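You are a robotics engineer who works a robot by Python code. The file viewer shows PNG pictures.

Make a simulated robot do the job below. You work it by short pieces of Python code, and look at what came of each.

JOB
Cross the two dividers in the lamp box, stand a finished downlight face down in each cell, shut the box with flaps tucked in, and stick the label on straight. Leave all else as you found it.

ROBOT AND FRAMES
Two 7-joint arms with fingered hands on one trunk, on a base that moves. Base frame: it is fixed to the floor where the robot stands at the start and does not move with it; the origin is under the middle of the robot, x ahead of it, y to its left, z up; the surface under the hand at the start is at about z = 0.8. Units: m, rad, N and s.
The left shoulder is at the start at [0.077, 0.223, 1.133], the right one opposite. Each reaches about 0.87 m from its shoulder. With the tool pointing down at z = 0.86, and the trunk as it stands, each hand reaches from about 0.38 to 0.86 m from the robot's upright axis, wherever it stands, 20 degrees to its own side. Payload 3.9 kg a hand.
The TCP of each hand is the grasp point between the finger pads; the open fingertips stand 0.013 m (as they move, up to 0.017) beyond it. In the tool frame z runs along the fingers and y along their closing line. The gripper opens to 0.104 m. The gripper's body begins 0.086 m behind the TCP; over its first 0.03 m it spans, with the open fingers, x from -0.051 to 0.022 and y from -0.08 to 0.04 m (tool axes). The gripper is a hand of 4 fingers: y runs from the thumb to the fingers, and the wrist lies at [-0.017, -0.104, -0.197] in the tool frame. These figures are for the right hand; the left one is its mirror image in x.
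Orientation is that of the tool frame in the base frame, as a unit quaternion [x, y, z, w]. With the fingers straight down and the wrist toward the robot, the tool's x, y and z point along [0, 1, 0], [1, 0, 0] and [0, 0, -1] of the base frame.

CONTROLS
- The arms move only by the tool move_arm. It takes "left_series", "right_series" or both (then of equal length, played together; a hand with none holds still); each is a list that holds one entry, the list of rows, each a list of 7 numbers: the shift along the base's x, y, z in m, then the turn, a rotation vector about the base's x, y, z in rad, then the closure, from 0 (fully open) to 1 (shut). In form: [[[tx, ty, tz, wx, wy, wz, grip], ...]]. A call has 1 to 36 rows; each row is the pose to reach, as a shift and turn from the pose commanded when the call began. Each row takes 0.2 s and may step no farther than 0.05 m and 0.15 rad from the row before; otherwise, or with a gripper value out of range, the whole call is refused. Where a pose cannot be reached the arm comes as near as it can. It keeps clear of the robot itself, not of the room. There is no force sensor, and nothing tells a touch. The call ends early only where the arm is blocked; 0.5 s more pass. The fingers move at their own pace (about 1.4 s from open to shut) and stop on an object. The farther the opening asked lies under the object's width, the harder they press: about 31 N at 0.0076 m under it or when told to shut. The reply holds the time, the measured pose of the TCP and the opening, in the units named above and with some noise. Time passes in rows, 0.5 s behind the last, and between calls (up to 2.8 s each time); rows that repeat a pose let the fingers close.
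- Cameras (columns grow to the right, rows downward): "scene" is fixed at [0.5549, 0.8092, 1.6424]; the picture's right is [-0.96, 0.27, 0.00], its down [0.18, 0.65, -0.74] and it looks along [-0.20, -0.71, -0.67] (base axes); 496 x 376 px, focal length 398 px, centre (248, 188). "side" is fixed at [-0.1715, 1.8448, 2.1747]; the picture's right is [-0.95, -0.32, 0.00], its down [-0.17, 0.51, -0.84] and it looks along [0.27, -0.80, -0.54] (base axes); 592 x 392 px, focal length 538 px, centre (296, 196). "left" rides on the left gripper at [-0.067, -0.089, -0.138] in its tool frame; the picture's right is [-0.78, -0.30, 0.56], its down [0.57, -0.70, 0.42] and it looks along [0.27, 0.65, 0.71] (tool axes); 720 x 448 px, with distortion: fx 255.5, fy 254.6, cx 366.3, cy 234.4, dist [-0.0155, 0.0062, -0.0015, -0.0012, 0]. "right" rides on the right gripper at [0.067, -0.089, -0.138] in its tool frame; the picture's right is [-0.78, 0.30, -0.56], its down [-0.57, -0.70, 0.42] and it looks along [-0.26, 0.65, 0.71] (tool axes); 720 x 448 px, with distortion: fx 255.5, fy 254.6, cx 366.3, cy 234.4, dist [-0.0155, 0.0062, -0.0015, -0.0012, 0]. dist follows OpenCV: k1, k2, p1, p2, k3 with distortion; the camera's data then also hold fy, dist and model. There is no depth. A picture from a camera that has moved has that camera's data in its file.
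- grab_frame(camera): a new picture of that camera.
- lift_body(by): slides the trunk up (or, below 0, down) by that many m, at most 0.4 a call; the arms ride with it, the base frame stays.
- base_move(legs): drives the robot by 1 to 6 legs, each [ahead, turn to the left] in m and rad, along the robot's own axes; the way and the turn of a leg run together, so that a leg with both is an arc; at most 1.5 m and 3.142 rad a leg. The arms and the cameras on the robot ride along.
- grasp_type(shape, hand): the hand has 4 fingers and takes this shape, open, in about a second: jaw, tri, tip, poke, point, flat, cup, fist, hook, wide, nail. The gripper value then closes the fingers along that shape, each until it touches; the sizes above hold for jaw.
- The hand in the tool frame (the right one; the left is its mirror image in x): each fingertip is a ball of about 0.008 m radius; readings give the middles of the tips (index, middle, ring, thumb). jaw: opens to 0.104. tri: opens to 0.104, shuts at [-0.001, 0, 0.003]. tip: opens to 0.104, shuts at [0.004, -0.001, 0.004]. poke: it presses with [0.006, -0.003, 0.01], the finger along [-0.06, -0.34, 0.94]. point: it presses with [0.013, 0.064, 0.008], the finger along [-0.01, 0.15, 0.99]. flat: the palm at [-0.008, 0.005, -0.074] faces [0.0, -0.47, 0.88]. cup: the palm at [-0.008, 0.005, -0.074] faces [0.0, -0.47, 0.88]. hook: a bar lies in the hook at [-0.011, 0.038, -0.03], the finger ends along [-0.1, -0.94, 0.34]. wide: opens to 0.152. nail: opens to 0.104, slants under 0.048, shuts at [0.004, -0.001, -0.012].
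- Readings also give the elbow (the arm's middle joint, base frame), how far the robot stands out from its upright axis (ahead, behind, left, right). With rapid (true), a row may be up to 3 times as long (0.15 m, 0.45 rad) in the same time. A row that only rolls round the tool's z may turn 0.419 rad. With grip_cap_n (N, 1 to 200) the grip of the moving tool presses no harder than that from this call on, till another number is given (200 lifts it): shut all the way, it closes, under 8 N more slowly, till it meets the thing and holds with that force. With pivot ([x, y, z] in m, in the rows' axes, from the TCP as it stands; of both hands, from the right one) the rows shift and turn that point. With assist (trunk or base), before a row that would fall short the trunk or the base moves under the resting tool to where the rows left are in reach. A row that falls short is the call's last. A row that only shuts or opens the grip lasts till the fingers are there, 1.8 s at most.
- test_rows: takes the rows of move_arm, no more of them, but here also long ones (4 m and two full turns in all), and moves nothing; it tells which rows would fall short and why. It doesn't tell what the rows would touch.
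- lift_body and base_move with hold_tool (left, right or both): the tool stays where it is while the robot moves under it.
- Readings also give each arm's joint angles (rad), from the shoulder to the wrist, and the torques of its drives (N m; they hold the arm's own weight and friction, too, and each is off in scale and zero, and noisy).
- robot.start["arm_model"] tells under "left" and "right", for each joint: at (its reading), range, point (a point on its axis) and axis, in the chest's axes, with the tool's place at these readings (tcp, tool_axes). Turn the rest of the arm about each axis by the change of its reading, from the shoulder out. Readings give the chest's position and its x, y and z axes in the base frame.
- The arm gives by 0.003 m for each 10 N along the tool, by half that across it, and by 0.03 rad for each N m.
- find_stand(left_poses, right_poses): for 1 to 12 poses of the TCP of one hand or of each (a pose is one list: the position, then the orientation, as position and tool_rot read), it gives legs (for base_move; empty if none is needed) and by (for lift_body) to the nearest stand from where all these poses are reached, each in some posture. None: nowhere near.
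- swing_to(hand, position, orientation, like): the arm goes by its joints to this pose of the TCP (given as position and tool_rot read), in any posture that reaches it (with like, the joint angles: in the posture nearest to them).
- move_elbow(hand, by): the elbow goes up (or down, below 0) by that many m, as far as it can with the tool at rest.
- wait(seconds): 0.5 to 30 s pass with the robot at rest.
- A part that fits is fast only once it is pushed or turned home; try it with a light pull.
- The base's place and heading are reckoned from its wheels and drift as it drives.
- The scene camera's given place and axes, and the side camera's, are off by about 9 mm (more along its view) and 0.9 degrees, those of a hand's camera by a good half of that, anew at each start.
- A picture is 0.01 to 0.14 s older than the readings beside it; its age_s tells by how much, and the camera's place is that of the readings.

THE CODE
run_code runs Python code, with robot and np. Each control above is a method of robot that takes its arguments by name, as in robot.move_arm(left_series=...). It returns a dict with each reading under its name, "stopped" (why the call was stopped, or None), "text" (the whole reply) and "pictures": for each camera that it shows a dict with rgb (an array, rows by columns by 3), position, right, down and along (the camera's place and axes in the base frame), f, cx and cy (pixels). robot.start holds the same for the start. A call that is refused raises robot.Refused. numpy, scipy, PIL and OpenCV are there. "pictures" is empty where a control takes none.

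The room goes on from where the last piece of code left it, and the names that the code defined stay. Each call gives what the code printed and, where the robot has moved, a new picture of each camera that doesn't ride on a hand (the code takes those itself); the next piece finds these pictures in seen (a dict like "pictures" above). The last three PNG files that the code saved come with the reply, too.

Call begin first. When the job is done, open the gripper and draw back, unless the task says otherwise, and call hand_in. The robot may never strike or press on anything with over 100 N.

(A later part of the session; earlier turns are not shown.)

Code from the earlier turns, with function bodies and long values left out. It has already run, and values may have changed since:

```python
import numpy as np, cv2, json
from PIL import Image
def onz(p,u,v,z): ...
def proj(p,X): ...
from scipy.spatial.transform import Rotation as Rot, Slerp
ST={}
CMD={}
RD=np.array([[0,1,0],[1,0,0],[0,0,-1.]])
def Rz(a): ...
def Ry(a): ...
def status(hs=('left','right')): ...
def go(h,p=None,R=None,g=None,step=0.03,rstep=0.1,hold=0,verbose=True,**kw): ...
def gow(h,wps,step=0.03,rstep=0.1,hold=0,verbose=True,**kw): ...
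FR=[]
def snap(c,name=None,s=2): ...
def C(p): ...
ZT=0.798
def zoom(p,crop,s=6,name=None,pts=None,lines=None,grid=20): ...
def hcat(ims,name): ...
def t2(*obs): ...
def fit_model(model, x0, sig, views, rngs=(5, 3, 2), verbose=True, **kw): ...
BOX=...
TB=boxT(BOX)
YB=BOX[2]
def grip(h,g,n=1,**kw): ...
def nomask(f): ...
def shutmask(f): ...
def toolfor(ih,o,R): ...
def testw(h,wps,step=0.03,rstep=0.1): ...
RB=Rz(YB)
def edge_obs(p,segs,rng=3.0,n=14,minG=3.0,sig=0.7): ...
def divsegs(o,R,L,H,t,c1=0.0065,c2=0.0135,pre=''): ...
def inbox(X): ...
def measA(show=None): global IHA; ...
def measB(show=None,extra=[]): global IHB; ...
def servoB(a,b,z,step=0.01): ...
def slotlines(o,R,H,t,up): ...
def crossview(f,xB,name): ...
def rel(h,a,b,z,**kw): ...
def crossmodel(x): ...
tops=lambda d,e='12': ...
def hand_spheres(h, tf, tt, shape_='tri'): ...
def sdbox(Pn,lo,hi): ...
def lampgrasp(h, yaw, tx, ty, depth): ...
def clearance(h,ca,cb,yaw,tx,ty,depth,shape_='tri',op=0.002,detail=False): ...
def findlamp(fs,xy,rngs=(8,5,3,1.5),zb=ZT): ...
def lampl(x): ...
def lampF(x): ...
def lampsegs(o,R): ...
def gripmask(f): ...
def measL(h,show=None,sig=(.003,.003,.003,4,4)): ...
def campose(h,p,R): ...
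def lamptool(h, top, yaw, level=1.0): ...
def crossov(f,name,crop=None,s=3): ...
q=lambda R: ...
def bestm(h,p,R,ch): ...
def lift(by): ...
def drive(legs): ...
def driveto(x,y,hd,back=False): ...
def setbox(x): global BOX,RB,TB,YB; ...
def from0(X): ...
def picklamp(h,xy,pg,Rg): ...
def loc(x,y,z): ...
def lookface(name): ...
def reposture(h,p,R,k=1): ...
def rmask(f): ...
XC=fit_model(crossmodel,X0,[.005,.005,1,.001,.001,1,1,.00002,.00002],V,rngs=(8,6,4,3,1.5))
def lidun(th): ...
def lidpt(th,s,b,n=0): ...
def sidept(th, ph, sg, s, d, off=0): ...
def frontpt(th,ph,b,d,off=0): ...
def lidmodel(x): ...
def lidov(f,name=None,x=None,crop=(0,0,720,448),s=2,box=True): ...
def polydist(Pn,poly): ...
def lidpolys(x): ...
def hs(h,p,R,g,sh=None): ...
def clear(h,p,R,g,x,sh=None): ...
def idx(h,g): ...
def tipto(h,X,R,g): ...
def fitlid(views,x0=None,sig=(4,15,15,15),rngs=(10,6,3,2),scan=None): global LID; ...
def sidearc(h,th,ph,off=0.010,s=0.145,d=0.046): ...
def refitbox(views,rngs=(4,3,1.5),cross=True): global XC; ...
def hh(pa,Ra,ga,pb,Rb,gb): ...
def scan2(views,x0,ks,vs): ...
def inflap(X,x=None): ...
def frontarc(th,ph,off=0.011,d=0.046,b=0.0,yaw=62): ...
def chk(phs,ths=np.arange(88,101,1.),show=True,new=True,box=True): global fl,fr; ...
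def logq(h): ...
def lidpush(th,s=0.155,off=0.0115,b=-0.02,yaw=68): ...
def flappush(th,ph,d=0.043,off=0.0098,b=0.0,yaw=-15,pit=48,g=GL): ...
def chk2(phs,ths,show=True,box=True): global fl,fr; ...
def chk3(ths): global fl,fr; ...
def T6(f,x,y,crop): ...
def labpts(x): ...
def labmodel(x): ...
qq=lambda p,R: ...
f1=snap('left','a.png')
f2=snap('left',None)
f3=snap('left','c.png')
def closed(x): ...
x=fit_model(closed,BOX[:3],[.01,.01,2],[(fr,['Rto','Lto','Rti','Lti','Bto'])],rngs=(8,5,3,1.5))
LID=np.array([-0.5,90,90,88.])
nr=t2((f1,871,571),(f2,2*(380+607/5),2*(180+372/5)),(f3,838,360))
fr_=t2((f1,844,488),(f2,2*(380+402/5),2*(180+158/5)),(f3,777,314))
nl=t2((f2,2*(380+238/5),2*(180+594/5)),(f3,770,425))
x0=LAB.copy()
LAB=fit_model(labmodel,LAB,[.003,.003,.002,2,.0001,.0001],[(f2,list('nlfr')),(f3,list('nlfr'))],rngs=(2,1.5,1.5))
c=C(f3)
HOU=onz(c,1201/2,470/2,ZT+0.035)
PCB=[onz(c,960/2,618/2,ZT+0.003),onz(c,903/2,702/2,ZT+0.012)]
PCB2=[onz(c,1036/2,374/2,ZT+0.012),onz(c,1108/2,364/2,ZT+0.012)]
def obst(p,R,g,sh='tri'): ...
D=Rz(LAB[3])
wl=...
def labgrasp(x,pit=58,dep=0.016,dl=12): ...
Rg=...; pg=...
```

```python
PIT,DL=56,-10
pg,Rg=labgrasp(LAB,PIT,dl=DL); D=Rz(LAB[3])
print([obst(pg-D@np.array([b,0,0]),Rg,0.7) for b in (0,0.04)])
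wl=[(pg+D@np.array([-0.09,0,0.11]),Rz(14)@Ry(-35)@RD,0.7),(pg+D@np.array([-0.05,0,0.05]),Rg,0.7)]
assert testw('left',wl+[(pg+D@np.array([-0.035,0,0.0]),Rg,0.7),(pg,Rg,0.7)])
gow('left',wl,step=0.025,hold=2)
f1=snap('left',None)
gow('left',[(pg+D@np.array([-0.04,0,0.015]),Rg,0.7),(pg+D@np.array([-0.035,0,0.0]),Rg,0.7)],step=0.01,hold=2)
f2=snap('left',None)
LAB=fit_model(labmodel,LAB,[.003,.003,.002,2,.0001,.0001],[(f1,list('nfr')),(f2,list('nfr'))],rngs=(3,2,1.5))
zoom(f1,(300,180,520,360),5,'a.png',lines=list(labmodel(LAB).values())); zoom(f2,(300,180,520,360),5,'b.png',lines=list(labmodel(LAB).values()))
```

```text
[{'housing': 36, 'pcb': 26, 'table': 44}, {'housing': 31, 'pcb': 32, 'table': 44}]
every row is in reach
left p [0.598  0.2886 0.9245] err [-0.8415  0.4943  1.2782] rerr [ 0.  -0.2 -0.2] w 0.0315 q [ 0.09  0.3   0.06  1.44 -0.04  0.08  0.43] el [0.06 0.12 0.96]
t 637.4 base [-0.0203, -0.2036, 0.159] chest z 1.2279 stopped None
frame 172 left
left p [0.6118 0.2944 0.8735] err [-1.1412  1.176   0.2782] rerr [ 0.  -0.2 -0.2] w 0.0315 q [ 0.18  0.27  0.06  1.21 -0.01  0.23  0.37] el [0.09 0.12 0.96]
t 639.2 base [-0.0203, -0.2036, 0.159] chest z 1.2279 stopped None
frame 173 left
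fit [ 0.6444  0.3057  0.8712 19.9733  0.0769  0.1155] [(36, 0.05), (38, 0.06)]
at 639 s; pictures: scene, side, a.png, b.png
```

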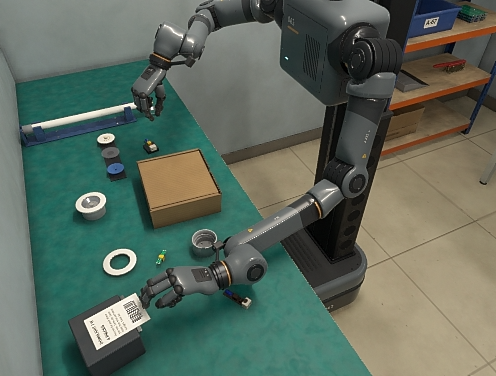

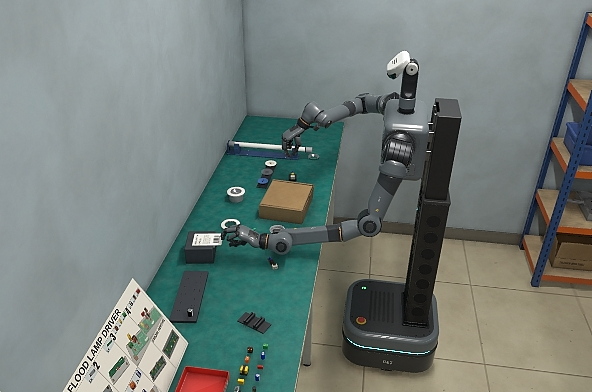

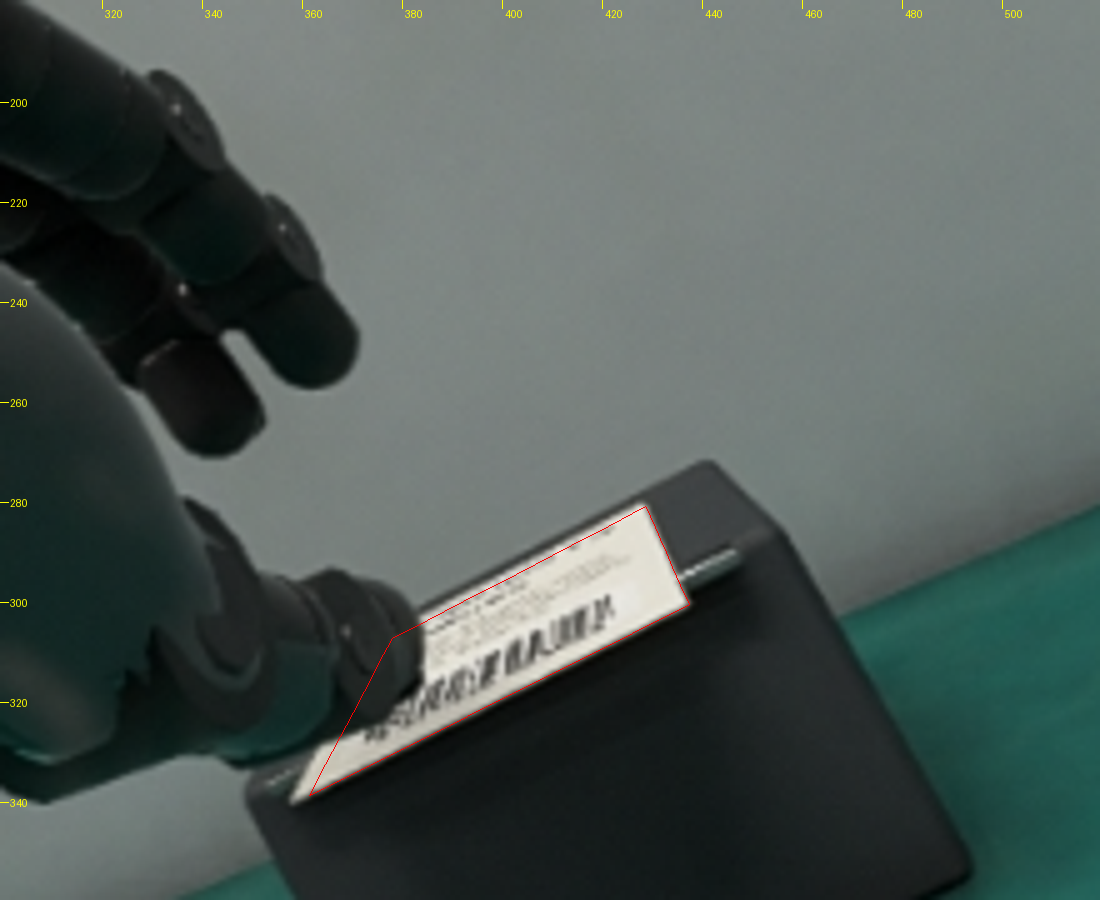

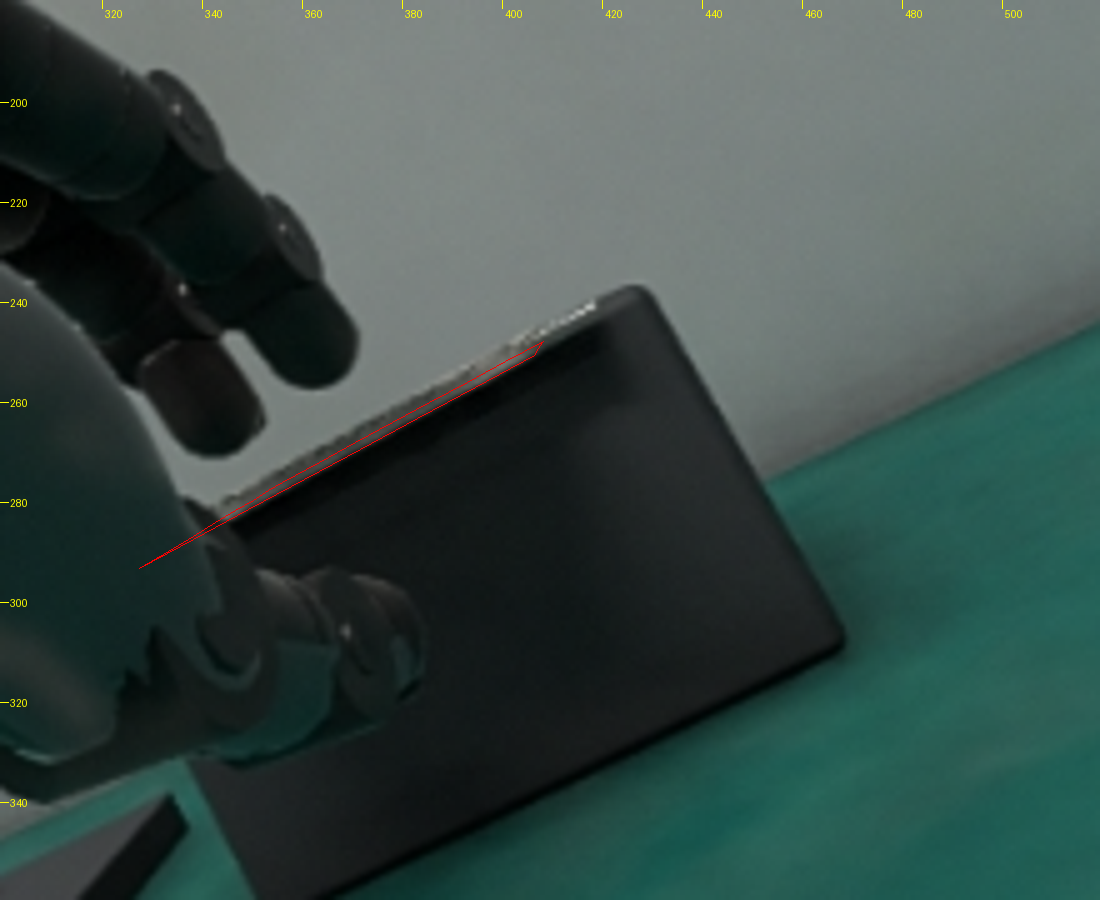

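```python
LAB0=np.array([0.6332,0.3005,0.8722,19.95,0.0769,0.1155])
from scipy.optimize import least_squares as lsq
off=lambda X: Rz(19.95).T@(np.array(X)-np.array([0.634,0.3004,0.8733]))
botR=off([0.6863,0.2566,0.7983]); topR=off([0.6869,0.2559,0.8705]); print(botR,topR)
obs=[(f1,np.array([0,-0.03845,0]),(689/5+300,603/5+180)),(f1,np.array([0,0.03845,0]),(290/5+300,803/5+180)),(f1,np.array([0.1155,-0.03845,0]),(644/5+300,503/5+180)),
     (f1,botR,(976/5+300,872/5+180)),(f2,botR,(848/5+300,648/5+180)),(f1,topR,(783/5+300,527/5+180)),(f2,topR,(648/5+300,284/5+180))]
def res(x): return np.concatenate([proj(C(f),x[:3]+Rz(19.95)@v)[0]-(np.array(uv)-0.5) for f,v,uv in obs])
s=lsq(res,LAB0[:3],x_scale=0.001); print(s.x,s.fun.round(1),res(LAB0[:3]).round(1))
LAB=LAB0.copy(); LAB[:3]=s.x
zoom(f1,(300,180,520,360),5,'a.png',lines=list(labmodel(LAB).values())); zoom(f2,(300,180,520,360),5,'b.png',lines=list(labmodel(LAB).values()))
```

```text
[ 0.0342 -0.059  -0.075 ] [ 0.0345 -0.0599 -0.0028]
[0.6335 0.3009 0.8746] [ 0.2 -0.6  0.  -0.4  0.2 -0.5  0.5  0.2  0.1  1.2 -0.4 -1.1 -0.7  1. ] [2.1 2.  1.6 2.2 1.4 1.1 2.3 2.7 2.  3.6 1.3 1.1 1.  3.2]
at 639 s; pictures: a.png, b.png
```

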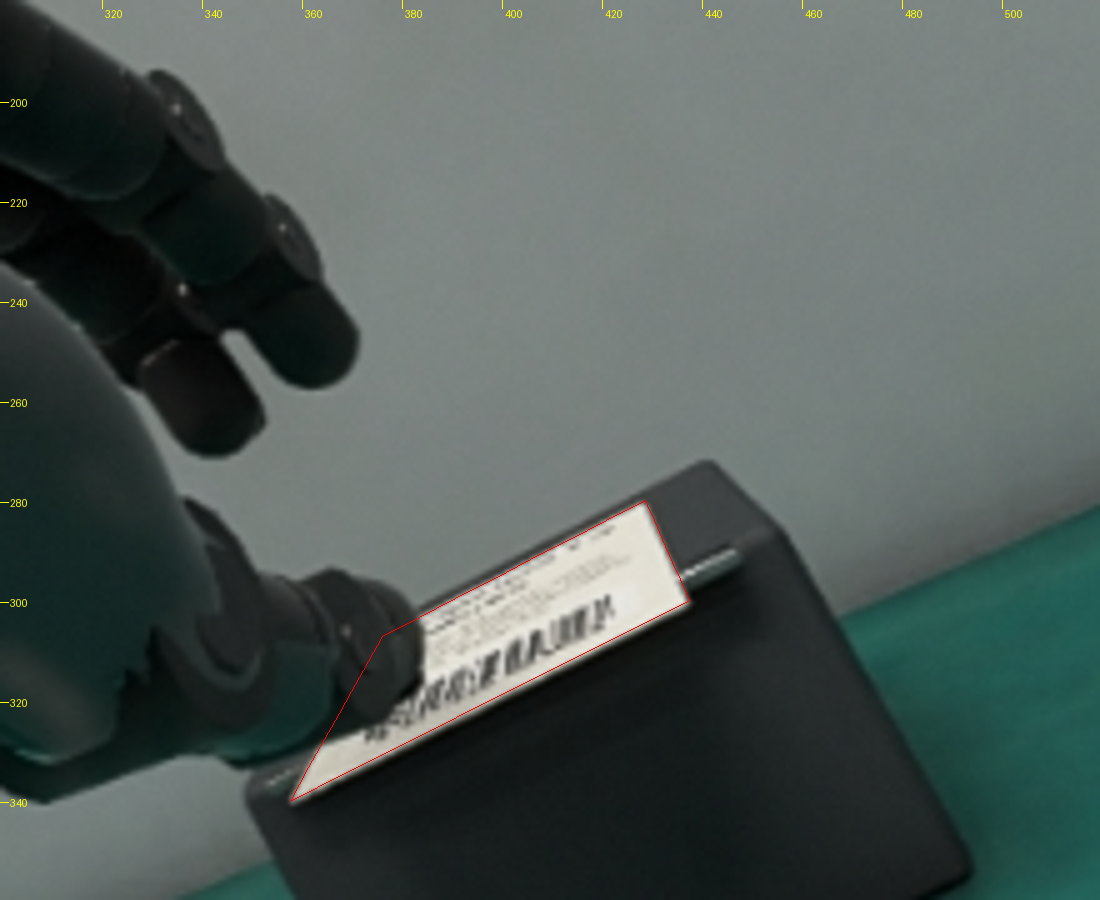

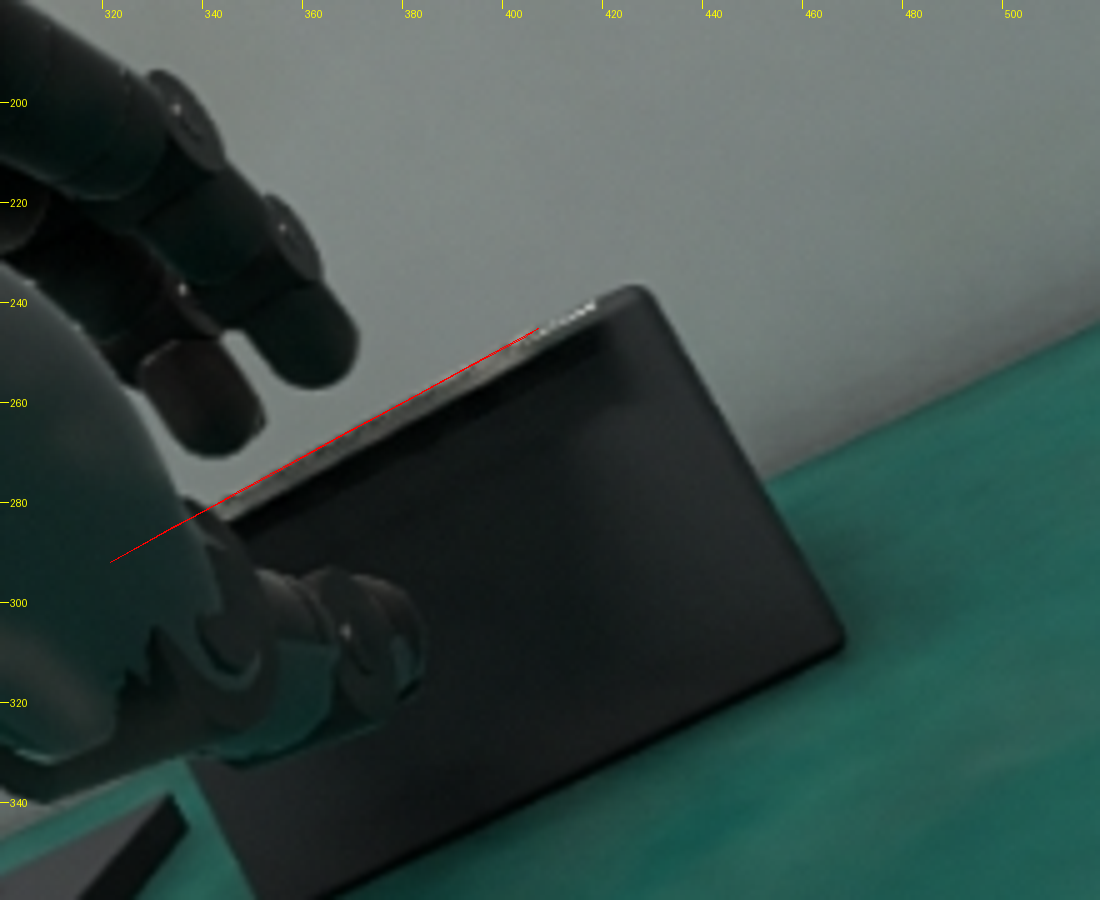

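```python
LAB[2]=0.8742
pg,Rg=labgrasp(LAB,PIT,dep=0.017,dl=DL)
gow('left',[(pg+D@np.array([-0.02,0,0.0]),Rg,0.7),(pg,Rg,0.7)],step=0.005,hold=1)
f1=snap('left',None)
grip('left',0.86,2,grip_cap_n=7)
grip('left',1.0,3,grip_cap_n=7)
status(('left',))
f2=snap('left',None)
zoom(f1,(280,180,500,360),5,'a.png'); zoom(f2,(280,180,500,360),5,'b.png')
```

```text
left p [0.6477 0.3067 0.8745] err [ 0.6192  0.7883 -1.0006] rerr [ 0.  -0.2 -0.2] w 0.0315 q [0.31 0.3  0.05 1.03 0.03 0.27 0.36] el [0.12 0.12 0.98]
t 641.1 base [-0.0203, -0.2036, 0.159] chest z 1.2279 stopped None
frame 174 left
g 0.86 w 0.0133 [[-0.0074, 0.0141, 0.0027], [0.0114, 0.0143, 0.0037], [0.0303, -0.0069, -0.0543], [0.0002, -0.014, 0.0029]]
g 1.0 w 0.0028 [[-0.0065, 0.0079, 0.0042], [0.011, 0.0126, 0.0047], [0.0299, -0.0062, -0.0591], [-0.0002, -0.0083, 0.0031]]
left p [0.6464 0.306  0.8788] err [-0.6808  0.0883  3.2994] rerr [ 0.3 -0.7 -0.3] w 0.0028 q [0.31 0.3  0.05 1.03 0.03 0.28 0.35] el [0.12 0.12 0.98]
t 644.1 base [-0.0203, -0.2036, 0.159] chest z 1.2273 stopped None
frame 175 left
at 644 s; pictures: scene, side, a.png, b.png
```

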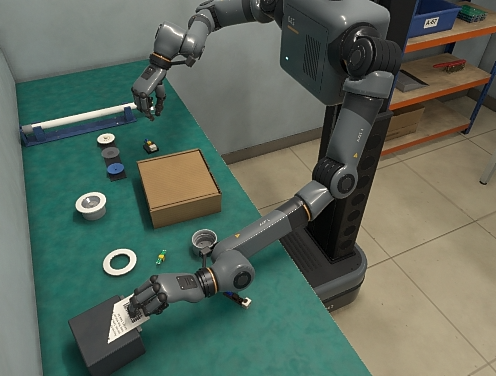

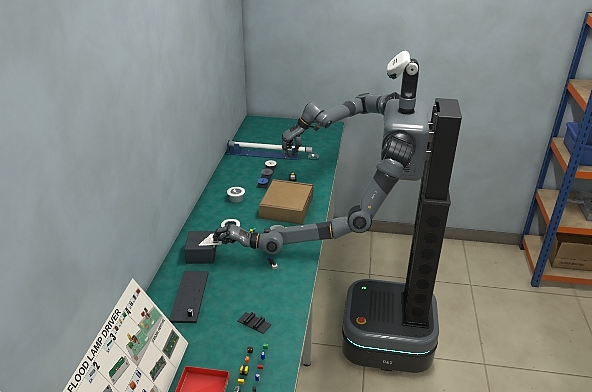

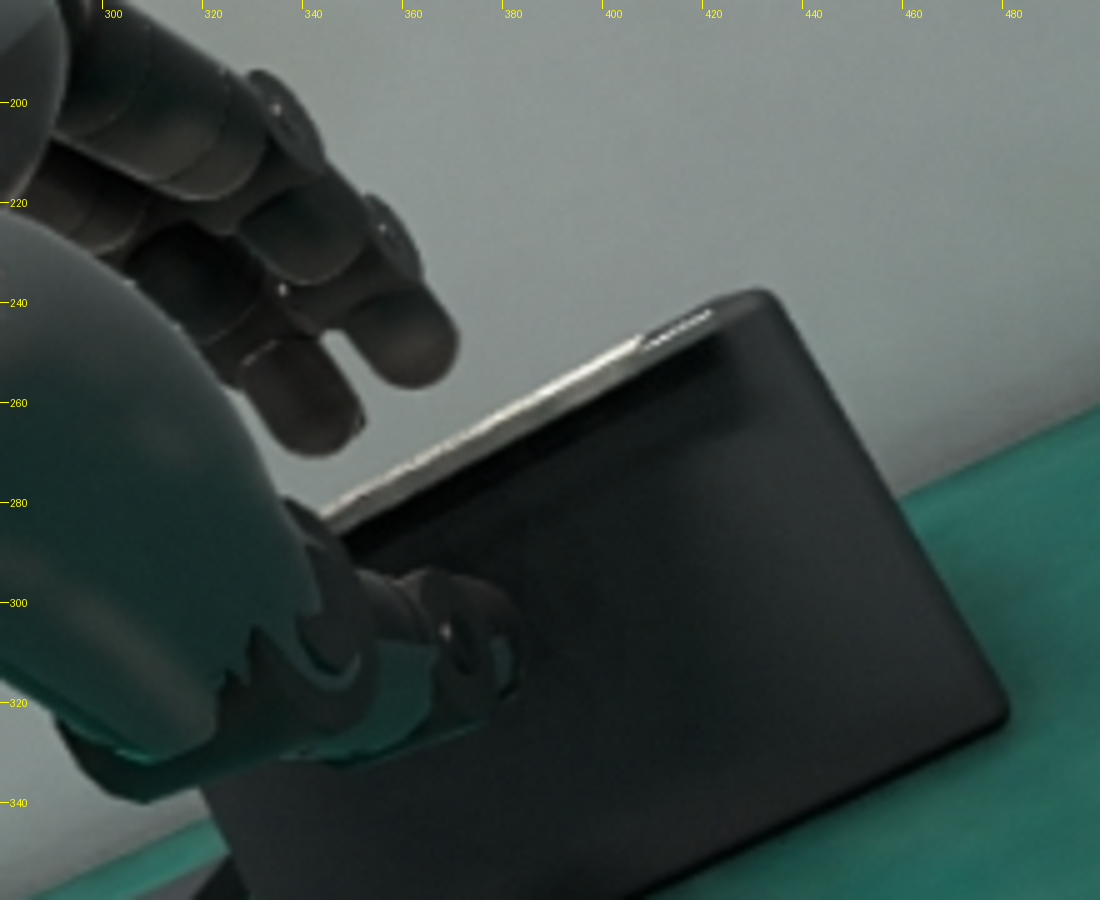

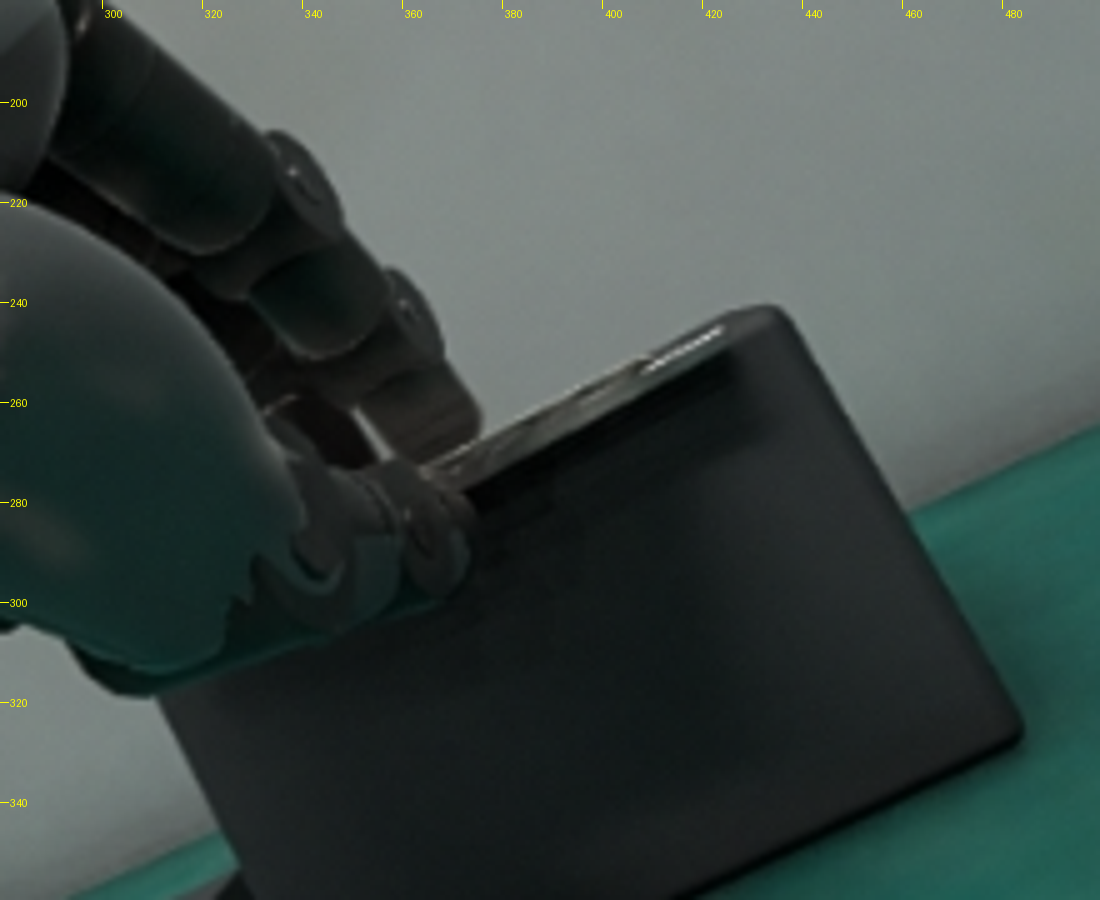

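```python
S0=seen['scene']
gow('left',[(pg+D@np.array([0.0,0,0.006]),Rg,1.0),(pg+D@np.array([0.001,0,0.014]),Rg,1.0)],step=0.003,hold=1)
print(ST['left_fingertips'])
f2=snap('left',None); S1=robot.grab_frame(camera='scene')['pictures']['scene']
def crop(S,box,s): return Image.fromarray(np.asarray(S['rgb'])).crop(box).resize(((box[2]-box[0])*s,(box[3]-box[1])*s),Image.BICUBIC)
hcat([crop(S0,(60,265,180,376),6),crop(S1,(60,265,180,376),6)],'a.png'); zoom(f2,(280,180,500,360),5,'b.png')
```

```text
left p [0.6468 0.3077 0.8891] err [-1.2208  1.4471 -0.4006] rerr [ 0.1 -0.2 -0.2] w 0.0031 q [0.3  0.31 0.05 1.08 0.02 0.24 0.37] el [0.12 0.13 0.98]
t 645.7 base [-0.0203, -0.2036, 0.159] chest z 1.2283 stopped None
[[-0.007, 0.0076, 0.0028], [0.011, 0.0099, 0.0032], [0.0294, -0.0036, -0.0642], [0.0, -0.0072, 0.0021]]
frame 176 left
at 646 s; pictures: scene, side, a.png, b.png
```

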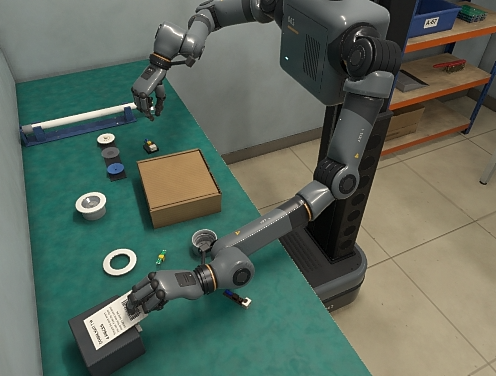

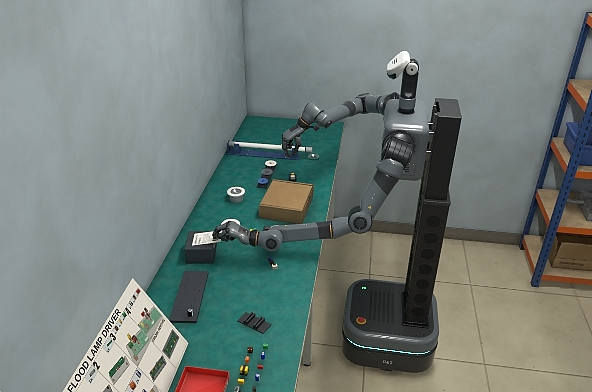

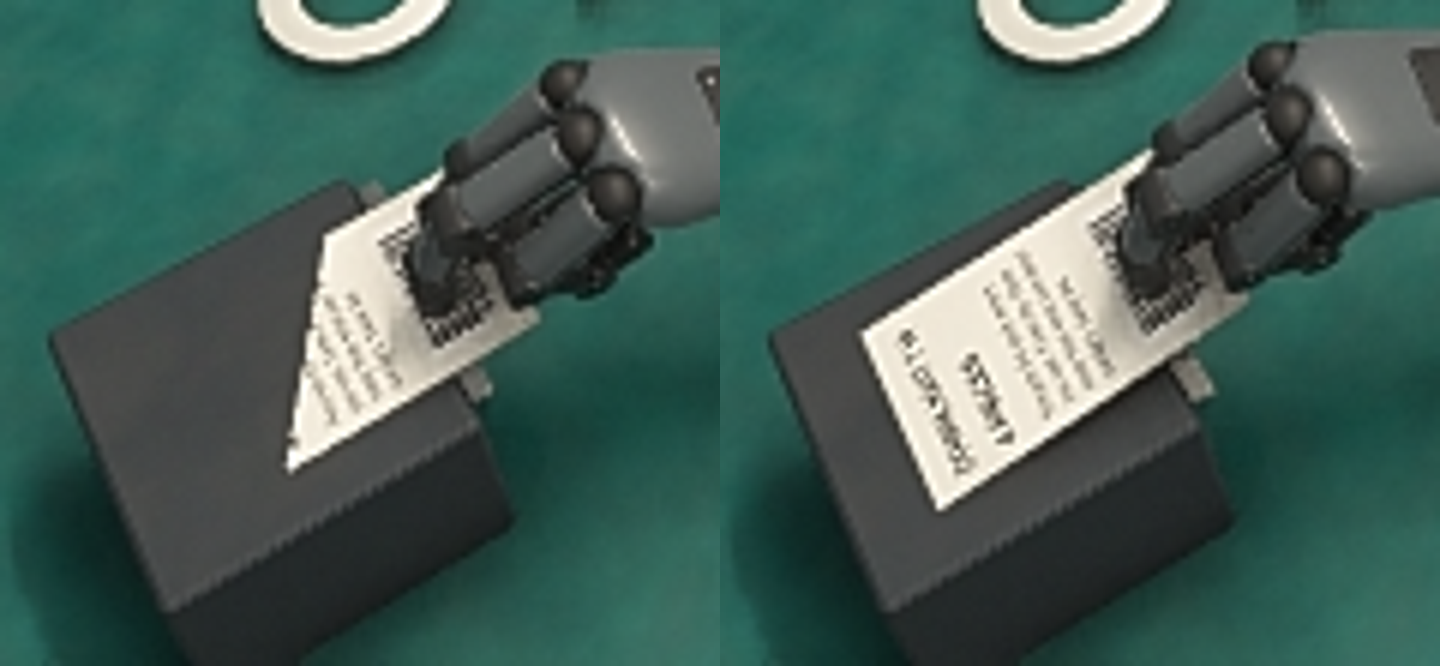

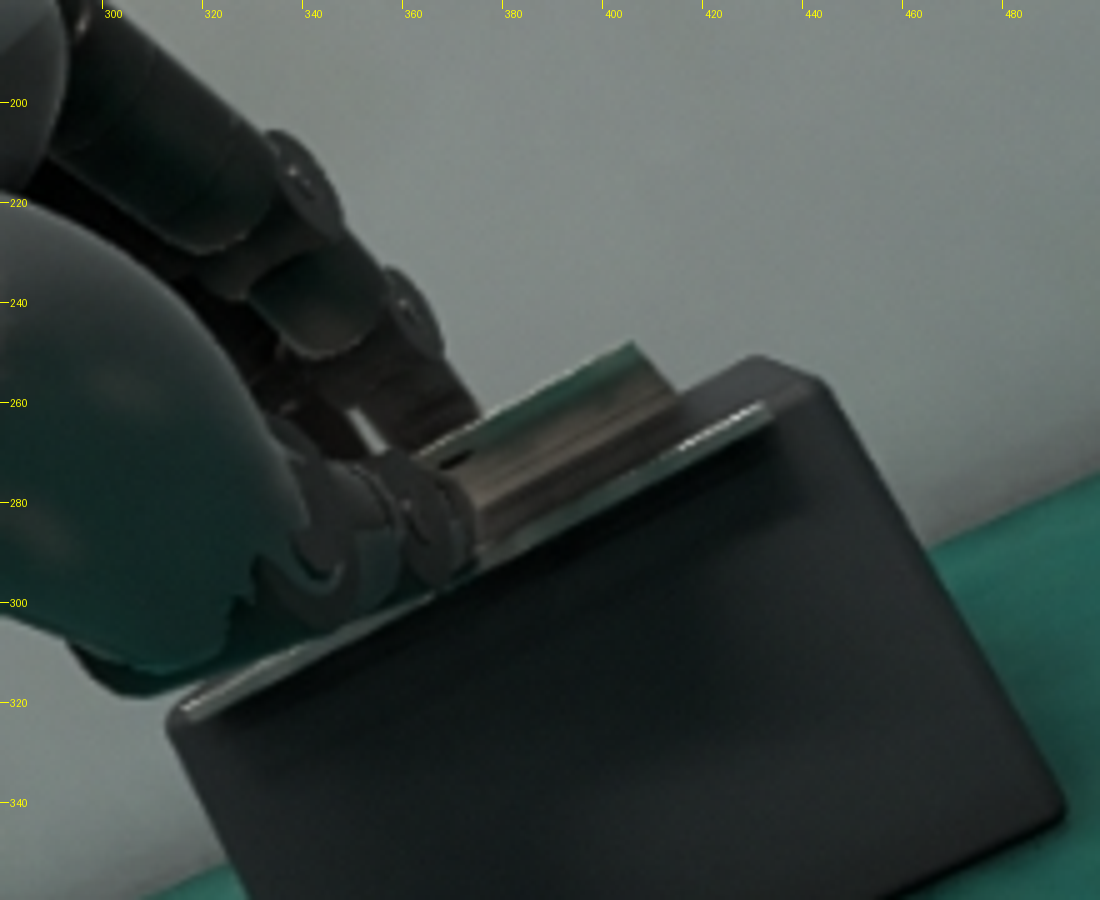

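```python
Lr=0.0985
wl=[(pg+D@np.array([Lr*(1-np.cos(np.radians(a))),0,Lr*np.sin(np.radians(a))]),Rg,1.0) for a in (14,20,26,32)]
gow('left',wl,step=0.004,hold=1)
print(ST['left_fingertips'])
f1=snap('left',None); S0=robot.grab_frame(camera='scene')['pictures']['scene']
go('left',CMD['left'][0]+[0,0,0.035],Rg,1.0,step=0.005,hold=1)
print(ST['left_fingertips'])
f2=snap('left',None); S1=robot.grab_frame(camera='scene')['pictures']['scene']
hcat([crop(S0,(50,245,190,376),5),crop(S1,(50,245,190,376),5)],'a.png'); zoom(f1,(280,200,520,420),4,'b.png'); zoom(f2,(280,200,520,420),4,'c.png')
```

```text
left p [0.6598 0.3121 0.9272] err [-1.3498  1.0811 -0.4977] rerr [-0.  -0.1 -0.3] w 0.0007 q [0.33 0.35 0.04 1.15 0.02 0.14 0.41] el [0.12 0.14 0.98]
t 648.3 base [-0.0203, -0.2036, 0.159] chest z 1.2283 stopped None
[[-0.0066, 0.0081, 0.0027], [0.0108, 0.0066, 0.0025], [0.0294, -0.0036, -0.0642], [0.0003, -0.0059, 0.0015]]
frame 177 left
left p [0.6618 0.3122 0.9615] err [ 0.6502  1.1811 -1.1977] rerr [-0.  -0.1 -0.3] w 0.0007 q [0.32 0.38 0.04 1.25 0.01 0.04 0.45] el [0.12 0.15 0.98]
t 650.1 base [-0.0203, -0.2036, 0.159] chest z 1.2283 stopped None
[[-0.0066, 0.0081, 0.0027], [0.0108, 0.0066, 0.0025], [0.0294, -0.0036, -0.0642], [0.0003, -0.0059, 0.0015]]
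frame 178 left
at 650 s; pictures: scene, side, a.png, b.png, c.png
```

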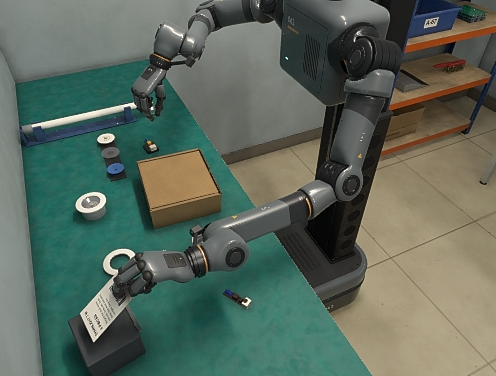

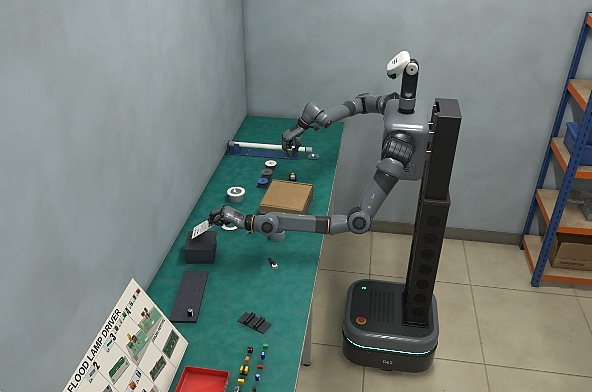

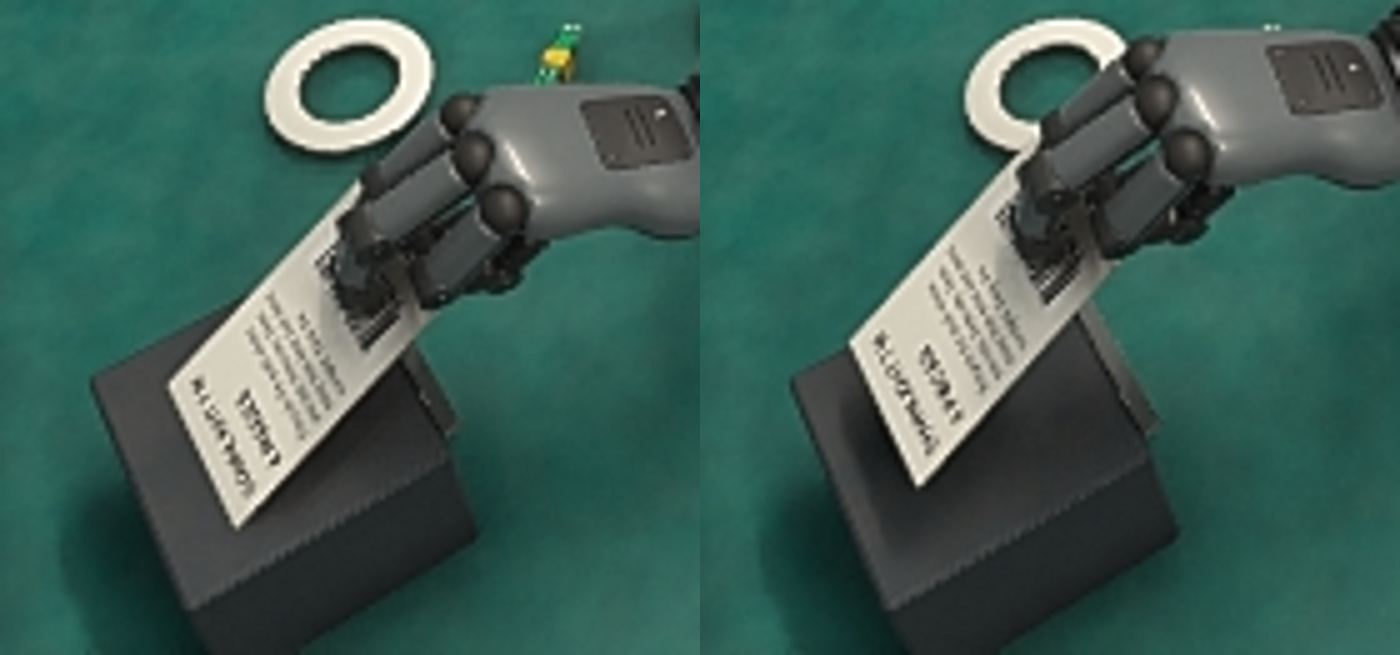

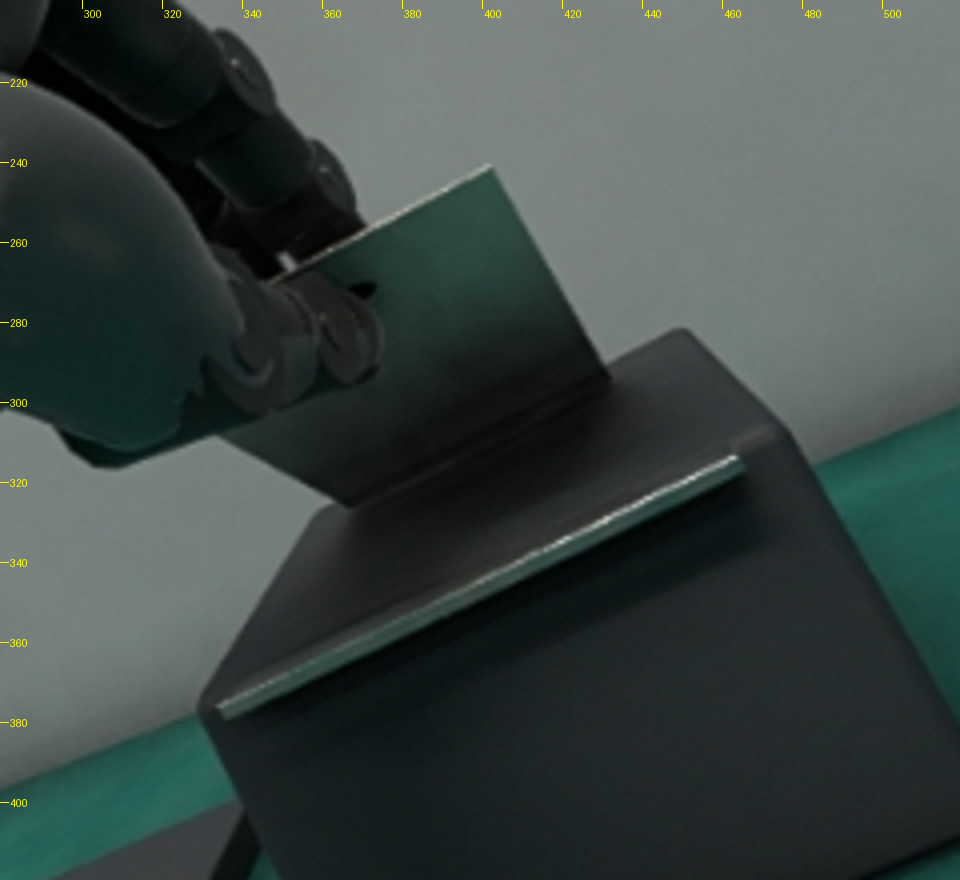

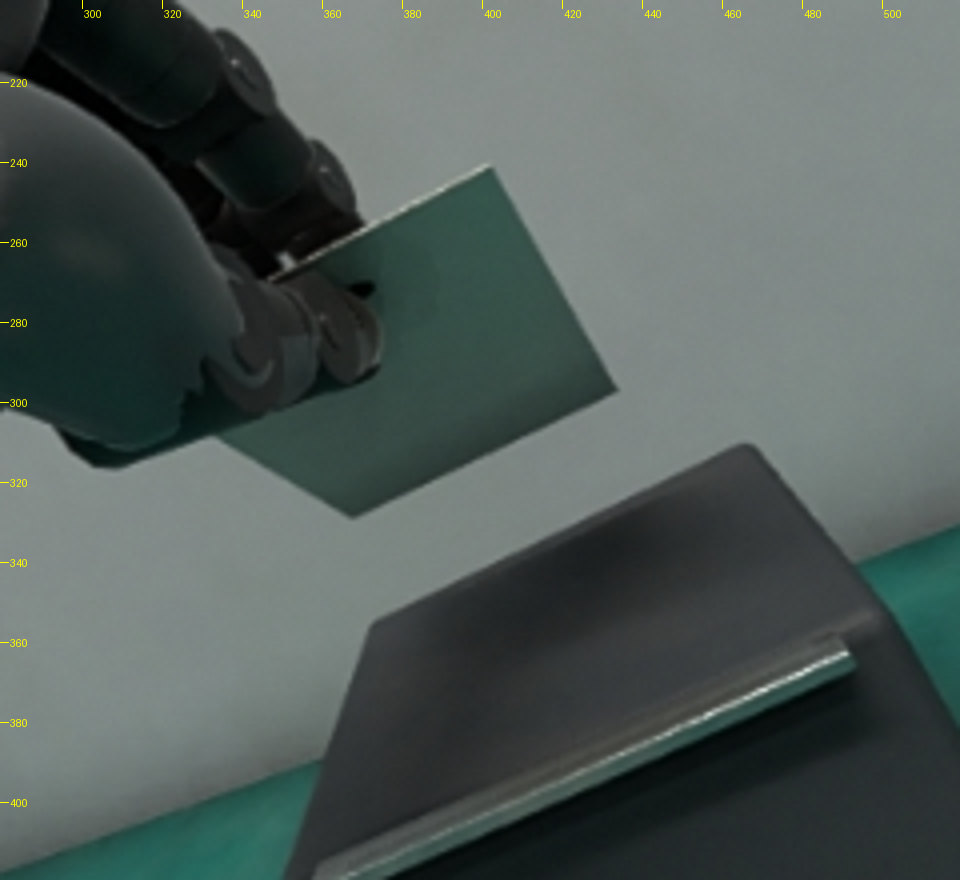

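```python
LW,LL=0.0769,0.1155
def lab6(o,R):
    P=[o+R@np.array(v) for v in ((0,-LW/2,0),(0,LW/2,0),(LL,LW/2,0),(LL,-LW/2,0))]
    NR,NL,FL,FR_=P
    return {'n':(NR,NL),'l':(NL,FL),'f':(FL,FR_),'r':(FR_,NR),'n1':(NR,NR+(NL-NR)*0.55),'l1':(FL,FL+(NL-FL)*0.55)}
R_T0=(Ry(-90)@RD@Ry(DL)).T   # label axes in the tool frame, nominal
def labtool(x): return np.array(x[:3]), R_T0@Rot.from_rotvec(np.radians(x[3:6])).as_matrix()
def labworld(x,p,R):
    o,Rl=labtool(x); return p+R@o,R@Rl
def fitinhand(f,x0,rngs=(3,2,1.5)):
    f=FR[f] if isinstance(f,(int,np.integer)) else f
    p,R=f['tool']; f['mask']=np.full((448,720),255,np.uint8)
    return fit_model(lambda x: lab6(*labworld(x,p,R)),x0,[.005,.002,.005,5,5,5],[(f,['n1','r','f','l1'])],rngs=rngs)
F=FR[f2] if isinstance(f2,(int,np.integer)) else f2
p,R=F['tool']
x0=np.r_[np.array([0.0005,0,0.003])+R_T0@np.array([-0.017,0,0]),0,0,0]
obs=[(0,(280+492/4,200+165/4)),(3,(280+619/4,200+391/4)),(2,(280+353/4,200+519/4))]
def res(x):
    M=lab6(*labworld(x,p,R)); P=[M['n'][0],M['l'][0],M['f'][0],M['r'][0]]
    return np.r_[np.concatenate([proj(C(F),P[i])[0]-(np.array(uv)-0.5) for i,uv in obs]),(x-x0)/np.array([.01,.002,.01,10,10,10])]
s=lsq(res,x0,x_scale=[.001]*3+[1]*3); print(s.x,s.fun.round(2))
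XH=fitinhand(F,s.x)
o,Rl=labworld(XH,p,R); print(o,Rot.from_matrix(Rl).as_euler('ZYX',degrees=True))
zoom(F,(300,220,460,350),6,'a.png',lines=list(lab6(o,Rl).values()))
```

```text
[-0.0043 -0.0001 -0.0111  0.3835 -0.4772  1.6818] [-0.03 -0.01  0.03 -0.   -0.02 -0.   -0.19 -0.04  0.26  0.04 -0.05  0.17]
fit [-0.0042 -0.0002 -0.0112  0.6348 -0.4798  1.7279] [(56, 0.02)]
[0.6532 0.3068 0.9679] [21.6454 33.4313  1.7179]
at 650 s; pictures: a.png
```

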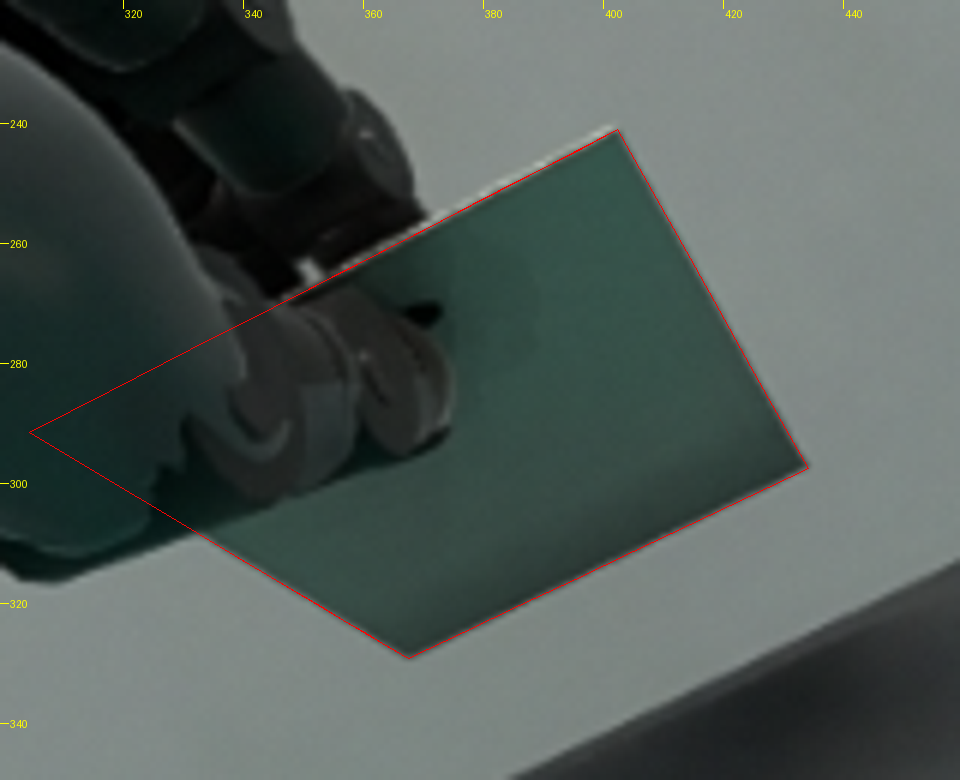

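```python
AF=0.060   # far edge of the label in box a
def lidz(a): return 0.0735+(0.0965-a)*np.tan(np.radians(-0.9))
def labpose(beta,h,yaw=0,b=0,a=None):
    a=AF if a is None else a
    Rl=Rz(YB+yaw)@Ry(beta); far=TB(a,b,lidz(a)+h); return far-Rl@np.array([LL,0,0]),Rl
def toolforlab(o,Rl,xh=None):
    ot,Rt=labtool(XH if xh is None else xh); R=Rl@Rt.T; return o-R@ot,R
def rolled(beta0,beta,h=0,**k):
    p,R=toolforlab(*labpose(beta0,h,**k)); Lp=LL-0.0145
    return p+RB@np.array([-Lp*(np.cos(np.radians(beta))-np.cos(np.radians(beta0))),0,Lp*(np.sin(np.radians(beta))-np.sin(np.radians(beta0)))]),R
def labpress(a,h,b=0,yaw=85):
    R=Rz(YB+yaw)@RD
    return TB(a,b,lidz(a)+h+0.0085)-R@np.array([0.004,0,0.003]),R
for b0 in (28,31,34):
    for b in (b0,14,12,11):
        p,R=rolled(b0,b); print(b0,b,p.round(3),clear('left',p,R,1.0,LID),hh(p,R,1.0,*labpress(AF-0.008,0.003),0.9))
ph,Rh=toolforlab(*labpose(31,0.03))
pc,Rc=CMD['left'][:2]
wl=[(pc+D@np.array([-0.06,0,0.03]),Rc,1.0),(np.array([0.52,0.10,1.0]),Rz(-8)@Rc,1.0),(ph+[0,0,0.03],Rh,1.0),(ph,Rh,1.0)]
print(testw('left',wl+[(*rolled(31,11),1.0)]))
pr,Rr=labpress(AF-0.008,0.06)
print(testw('right',[(pr+RB@np.array([0,-0.06,0.04]),Rr,0.9),(pr,Rr,0.9),(*labpress(AF-0.008,0.0),0.9),(*labpress(-0.05,0.0),0.9)]))
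```

```text
28 28 [ 0.469 -0.107  0.92 ] {'lid': 31, 'L': 80, 'R': 100, 'F': 34, 'box': 31, 'table': 68} 54
28 14 [ 0.46  -0.108  0.897] {'lid': 8, 'L': 65, 'R': 90, 'F': 11, 'box': 8, 'table': 45} 62
28 12 [ 0.459 -0.108  0.893] {'lid': 5, 'L': 63, 'R': 88, 'F': 7, 'box': 5, 'table': 42} 63
28 11 [ 0.459 -0.108  0.892] {'lid': 3, 'L': 62, 'R': 88, 'F': 6, 'box': 3, 'table': 40} 63
31 31 [ 0.471 -0.107  0.924] {'lid': 37, 'L': 85, 'R': 102, 'F': 42, 'box': 37, 'table': 84} 51
31 14 [ 0.46  -0.108  0.897] {'lid': 10, 'L': 66, 'R': 90, 'F': 13, 'box': 10, 'table': 57} 62
31 12 [ 0.459 -0.108  0.893] {'lid': 6, 'L': 64, 'R': 88, 'F': 10, 'box': 6, 'table': 53} 62
31 11 [ 0.459 -0.108  0.892] {'lid': 4, 'L': 63, 'R': 88, 'F': 8, 'box': 4, 'table': 51} 62
34 34 [ 0.474 -0.107  0.929] {'lid': 42, 'L': 90, 'R': 105, 'F': 50, 'box': 42, 'table': 100} 48
34 14 [ 0.46  -0.108  0.897] {'lid': 10, 'L': 67, 'R': 90, 'F': 16, 'box': 10, 'table': 68} 62
34 12 [ 0.459 -0.108  0.894] {'lid': 6, 'L': 65, 'R': 88, 'F': 12, 'box': 7, 'table': 65} 62
34 11 [ 0.459 -0.108  0.892] {'lid': 5, 'L': 64, 'R': 88, 'F': 10, 'box': 5, 'table': 63} 62
every row is in reach
True
every row is in reach
True
at 650 s; pictures: scene, side
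```

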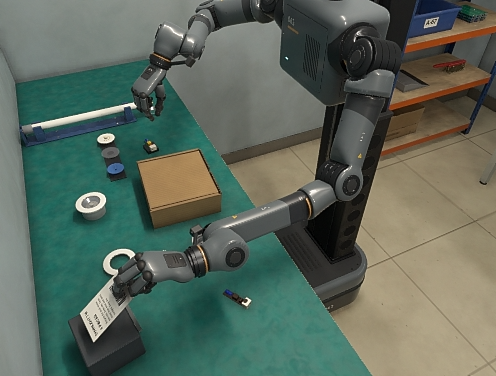

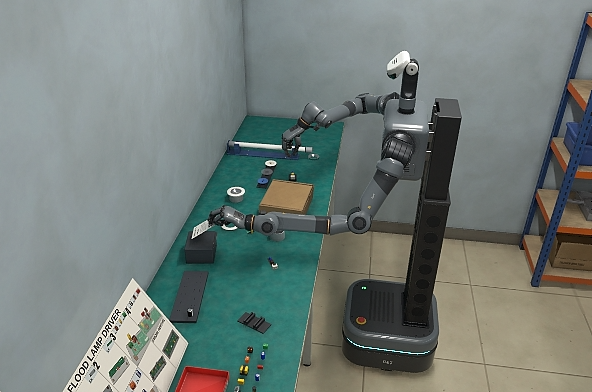

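```python
B0=29
ph,Rh=toolforlab(*labpose(B0,0.025))
wl[2]=(ph+[0,0,0.035],Rh,1.0); wl[3]=(ph,Rh,1.0)
gow('left',wl,step=0.018,rstep=0.05,hold=2)
pv=TB(0.075,-0.06,0.17); Rv=Rz(YB+70)@RD
print(hh(ph,Rh,1.0,pv,Rv,0.9))
gow('right',[(TB(0.06,-0.13,0.19),Rz(YB+55)@RD,0.9),(pv,Rv,0.9)],step=0.02,hold=2)
fl=snap('left',None); fr=snap('right',None)
XH=fitinhand(fl,XH)
o,Rl=labworld(XH,*FR[fl]['tool']) if isinstance(fl,int) else labworld(XH,*fl['tool'])
print(inbox(o),Rot.from_matrix(RB.T@Rl).as_euler('ZYX',degrees=True))
L=list(lab6(o,Rl).values())+[closed(BOX)[k] for k in ('Rto','Lto','Rti','Lti','Bto','Fto')]
zoom(fl,(200,150,620,448),3,'a.png',lines=L); zoom(fr,(40,100,460,448),3,'b.png',lines=L)
```

```text
left p [ 0.4689 -0.1066  0.9466] err [-0.5888  0.3384  0.3252] rerr [-0.2 -0.1  0. ] w 0.0 q [-0.21  0.4  -0.67  1.88 -1.88 -0.5   2.18] el [-0.04  0.11  0.96]
t 657.8 base [-0.0203, -0.2036, 0.159] chest z 1.2284 stopped None
85
right p [ 0.5814 -0.1586  0.9704] err [1.0595 0.2915 2.4   ] rerr [-0.1  0.2  0.2] w 0.012 q [ 0.9   0.82 -0.85  1.76  1.34 -1.09 -0.2 ] el [ 0.35 -0.53  1.13]
t 660.5 base [-0.0203, -0.2036, 0.159] chest z 1.2284 stopped None
frame 179 left
frame 180 right
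fit [-0.0042  0.0004 -0.0109  3.294   0.7072  2.0504] [(56, 0.02)]
[-0.0411  0.0003  0.1549] [ 0.2237 30.1703  2.5684]
at 660 s; pictures: scene, side, a.png, b.png
```

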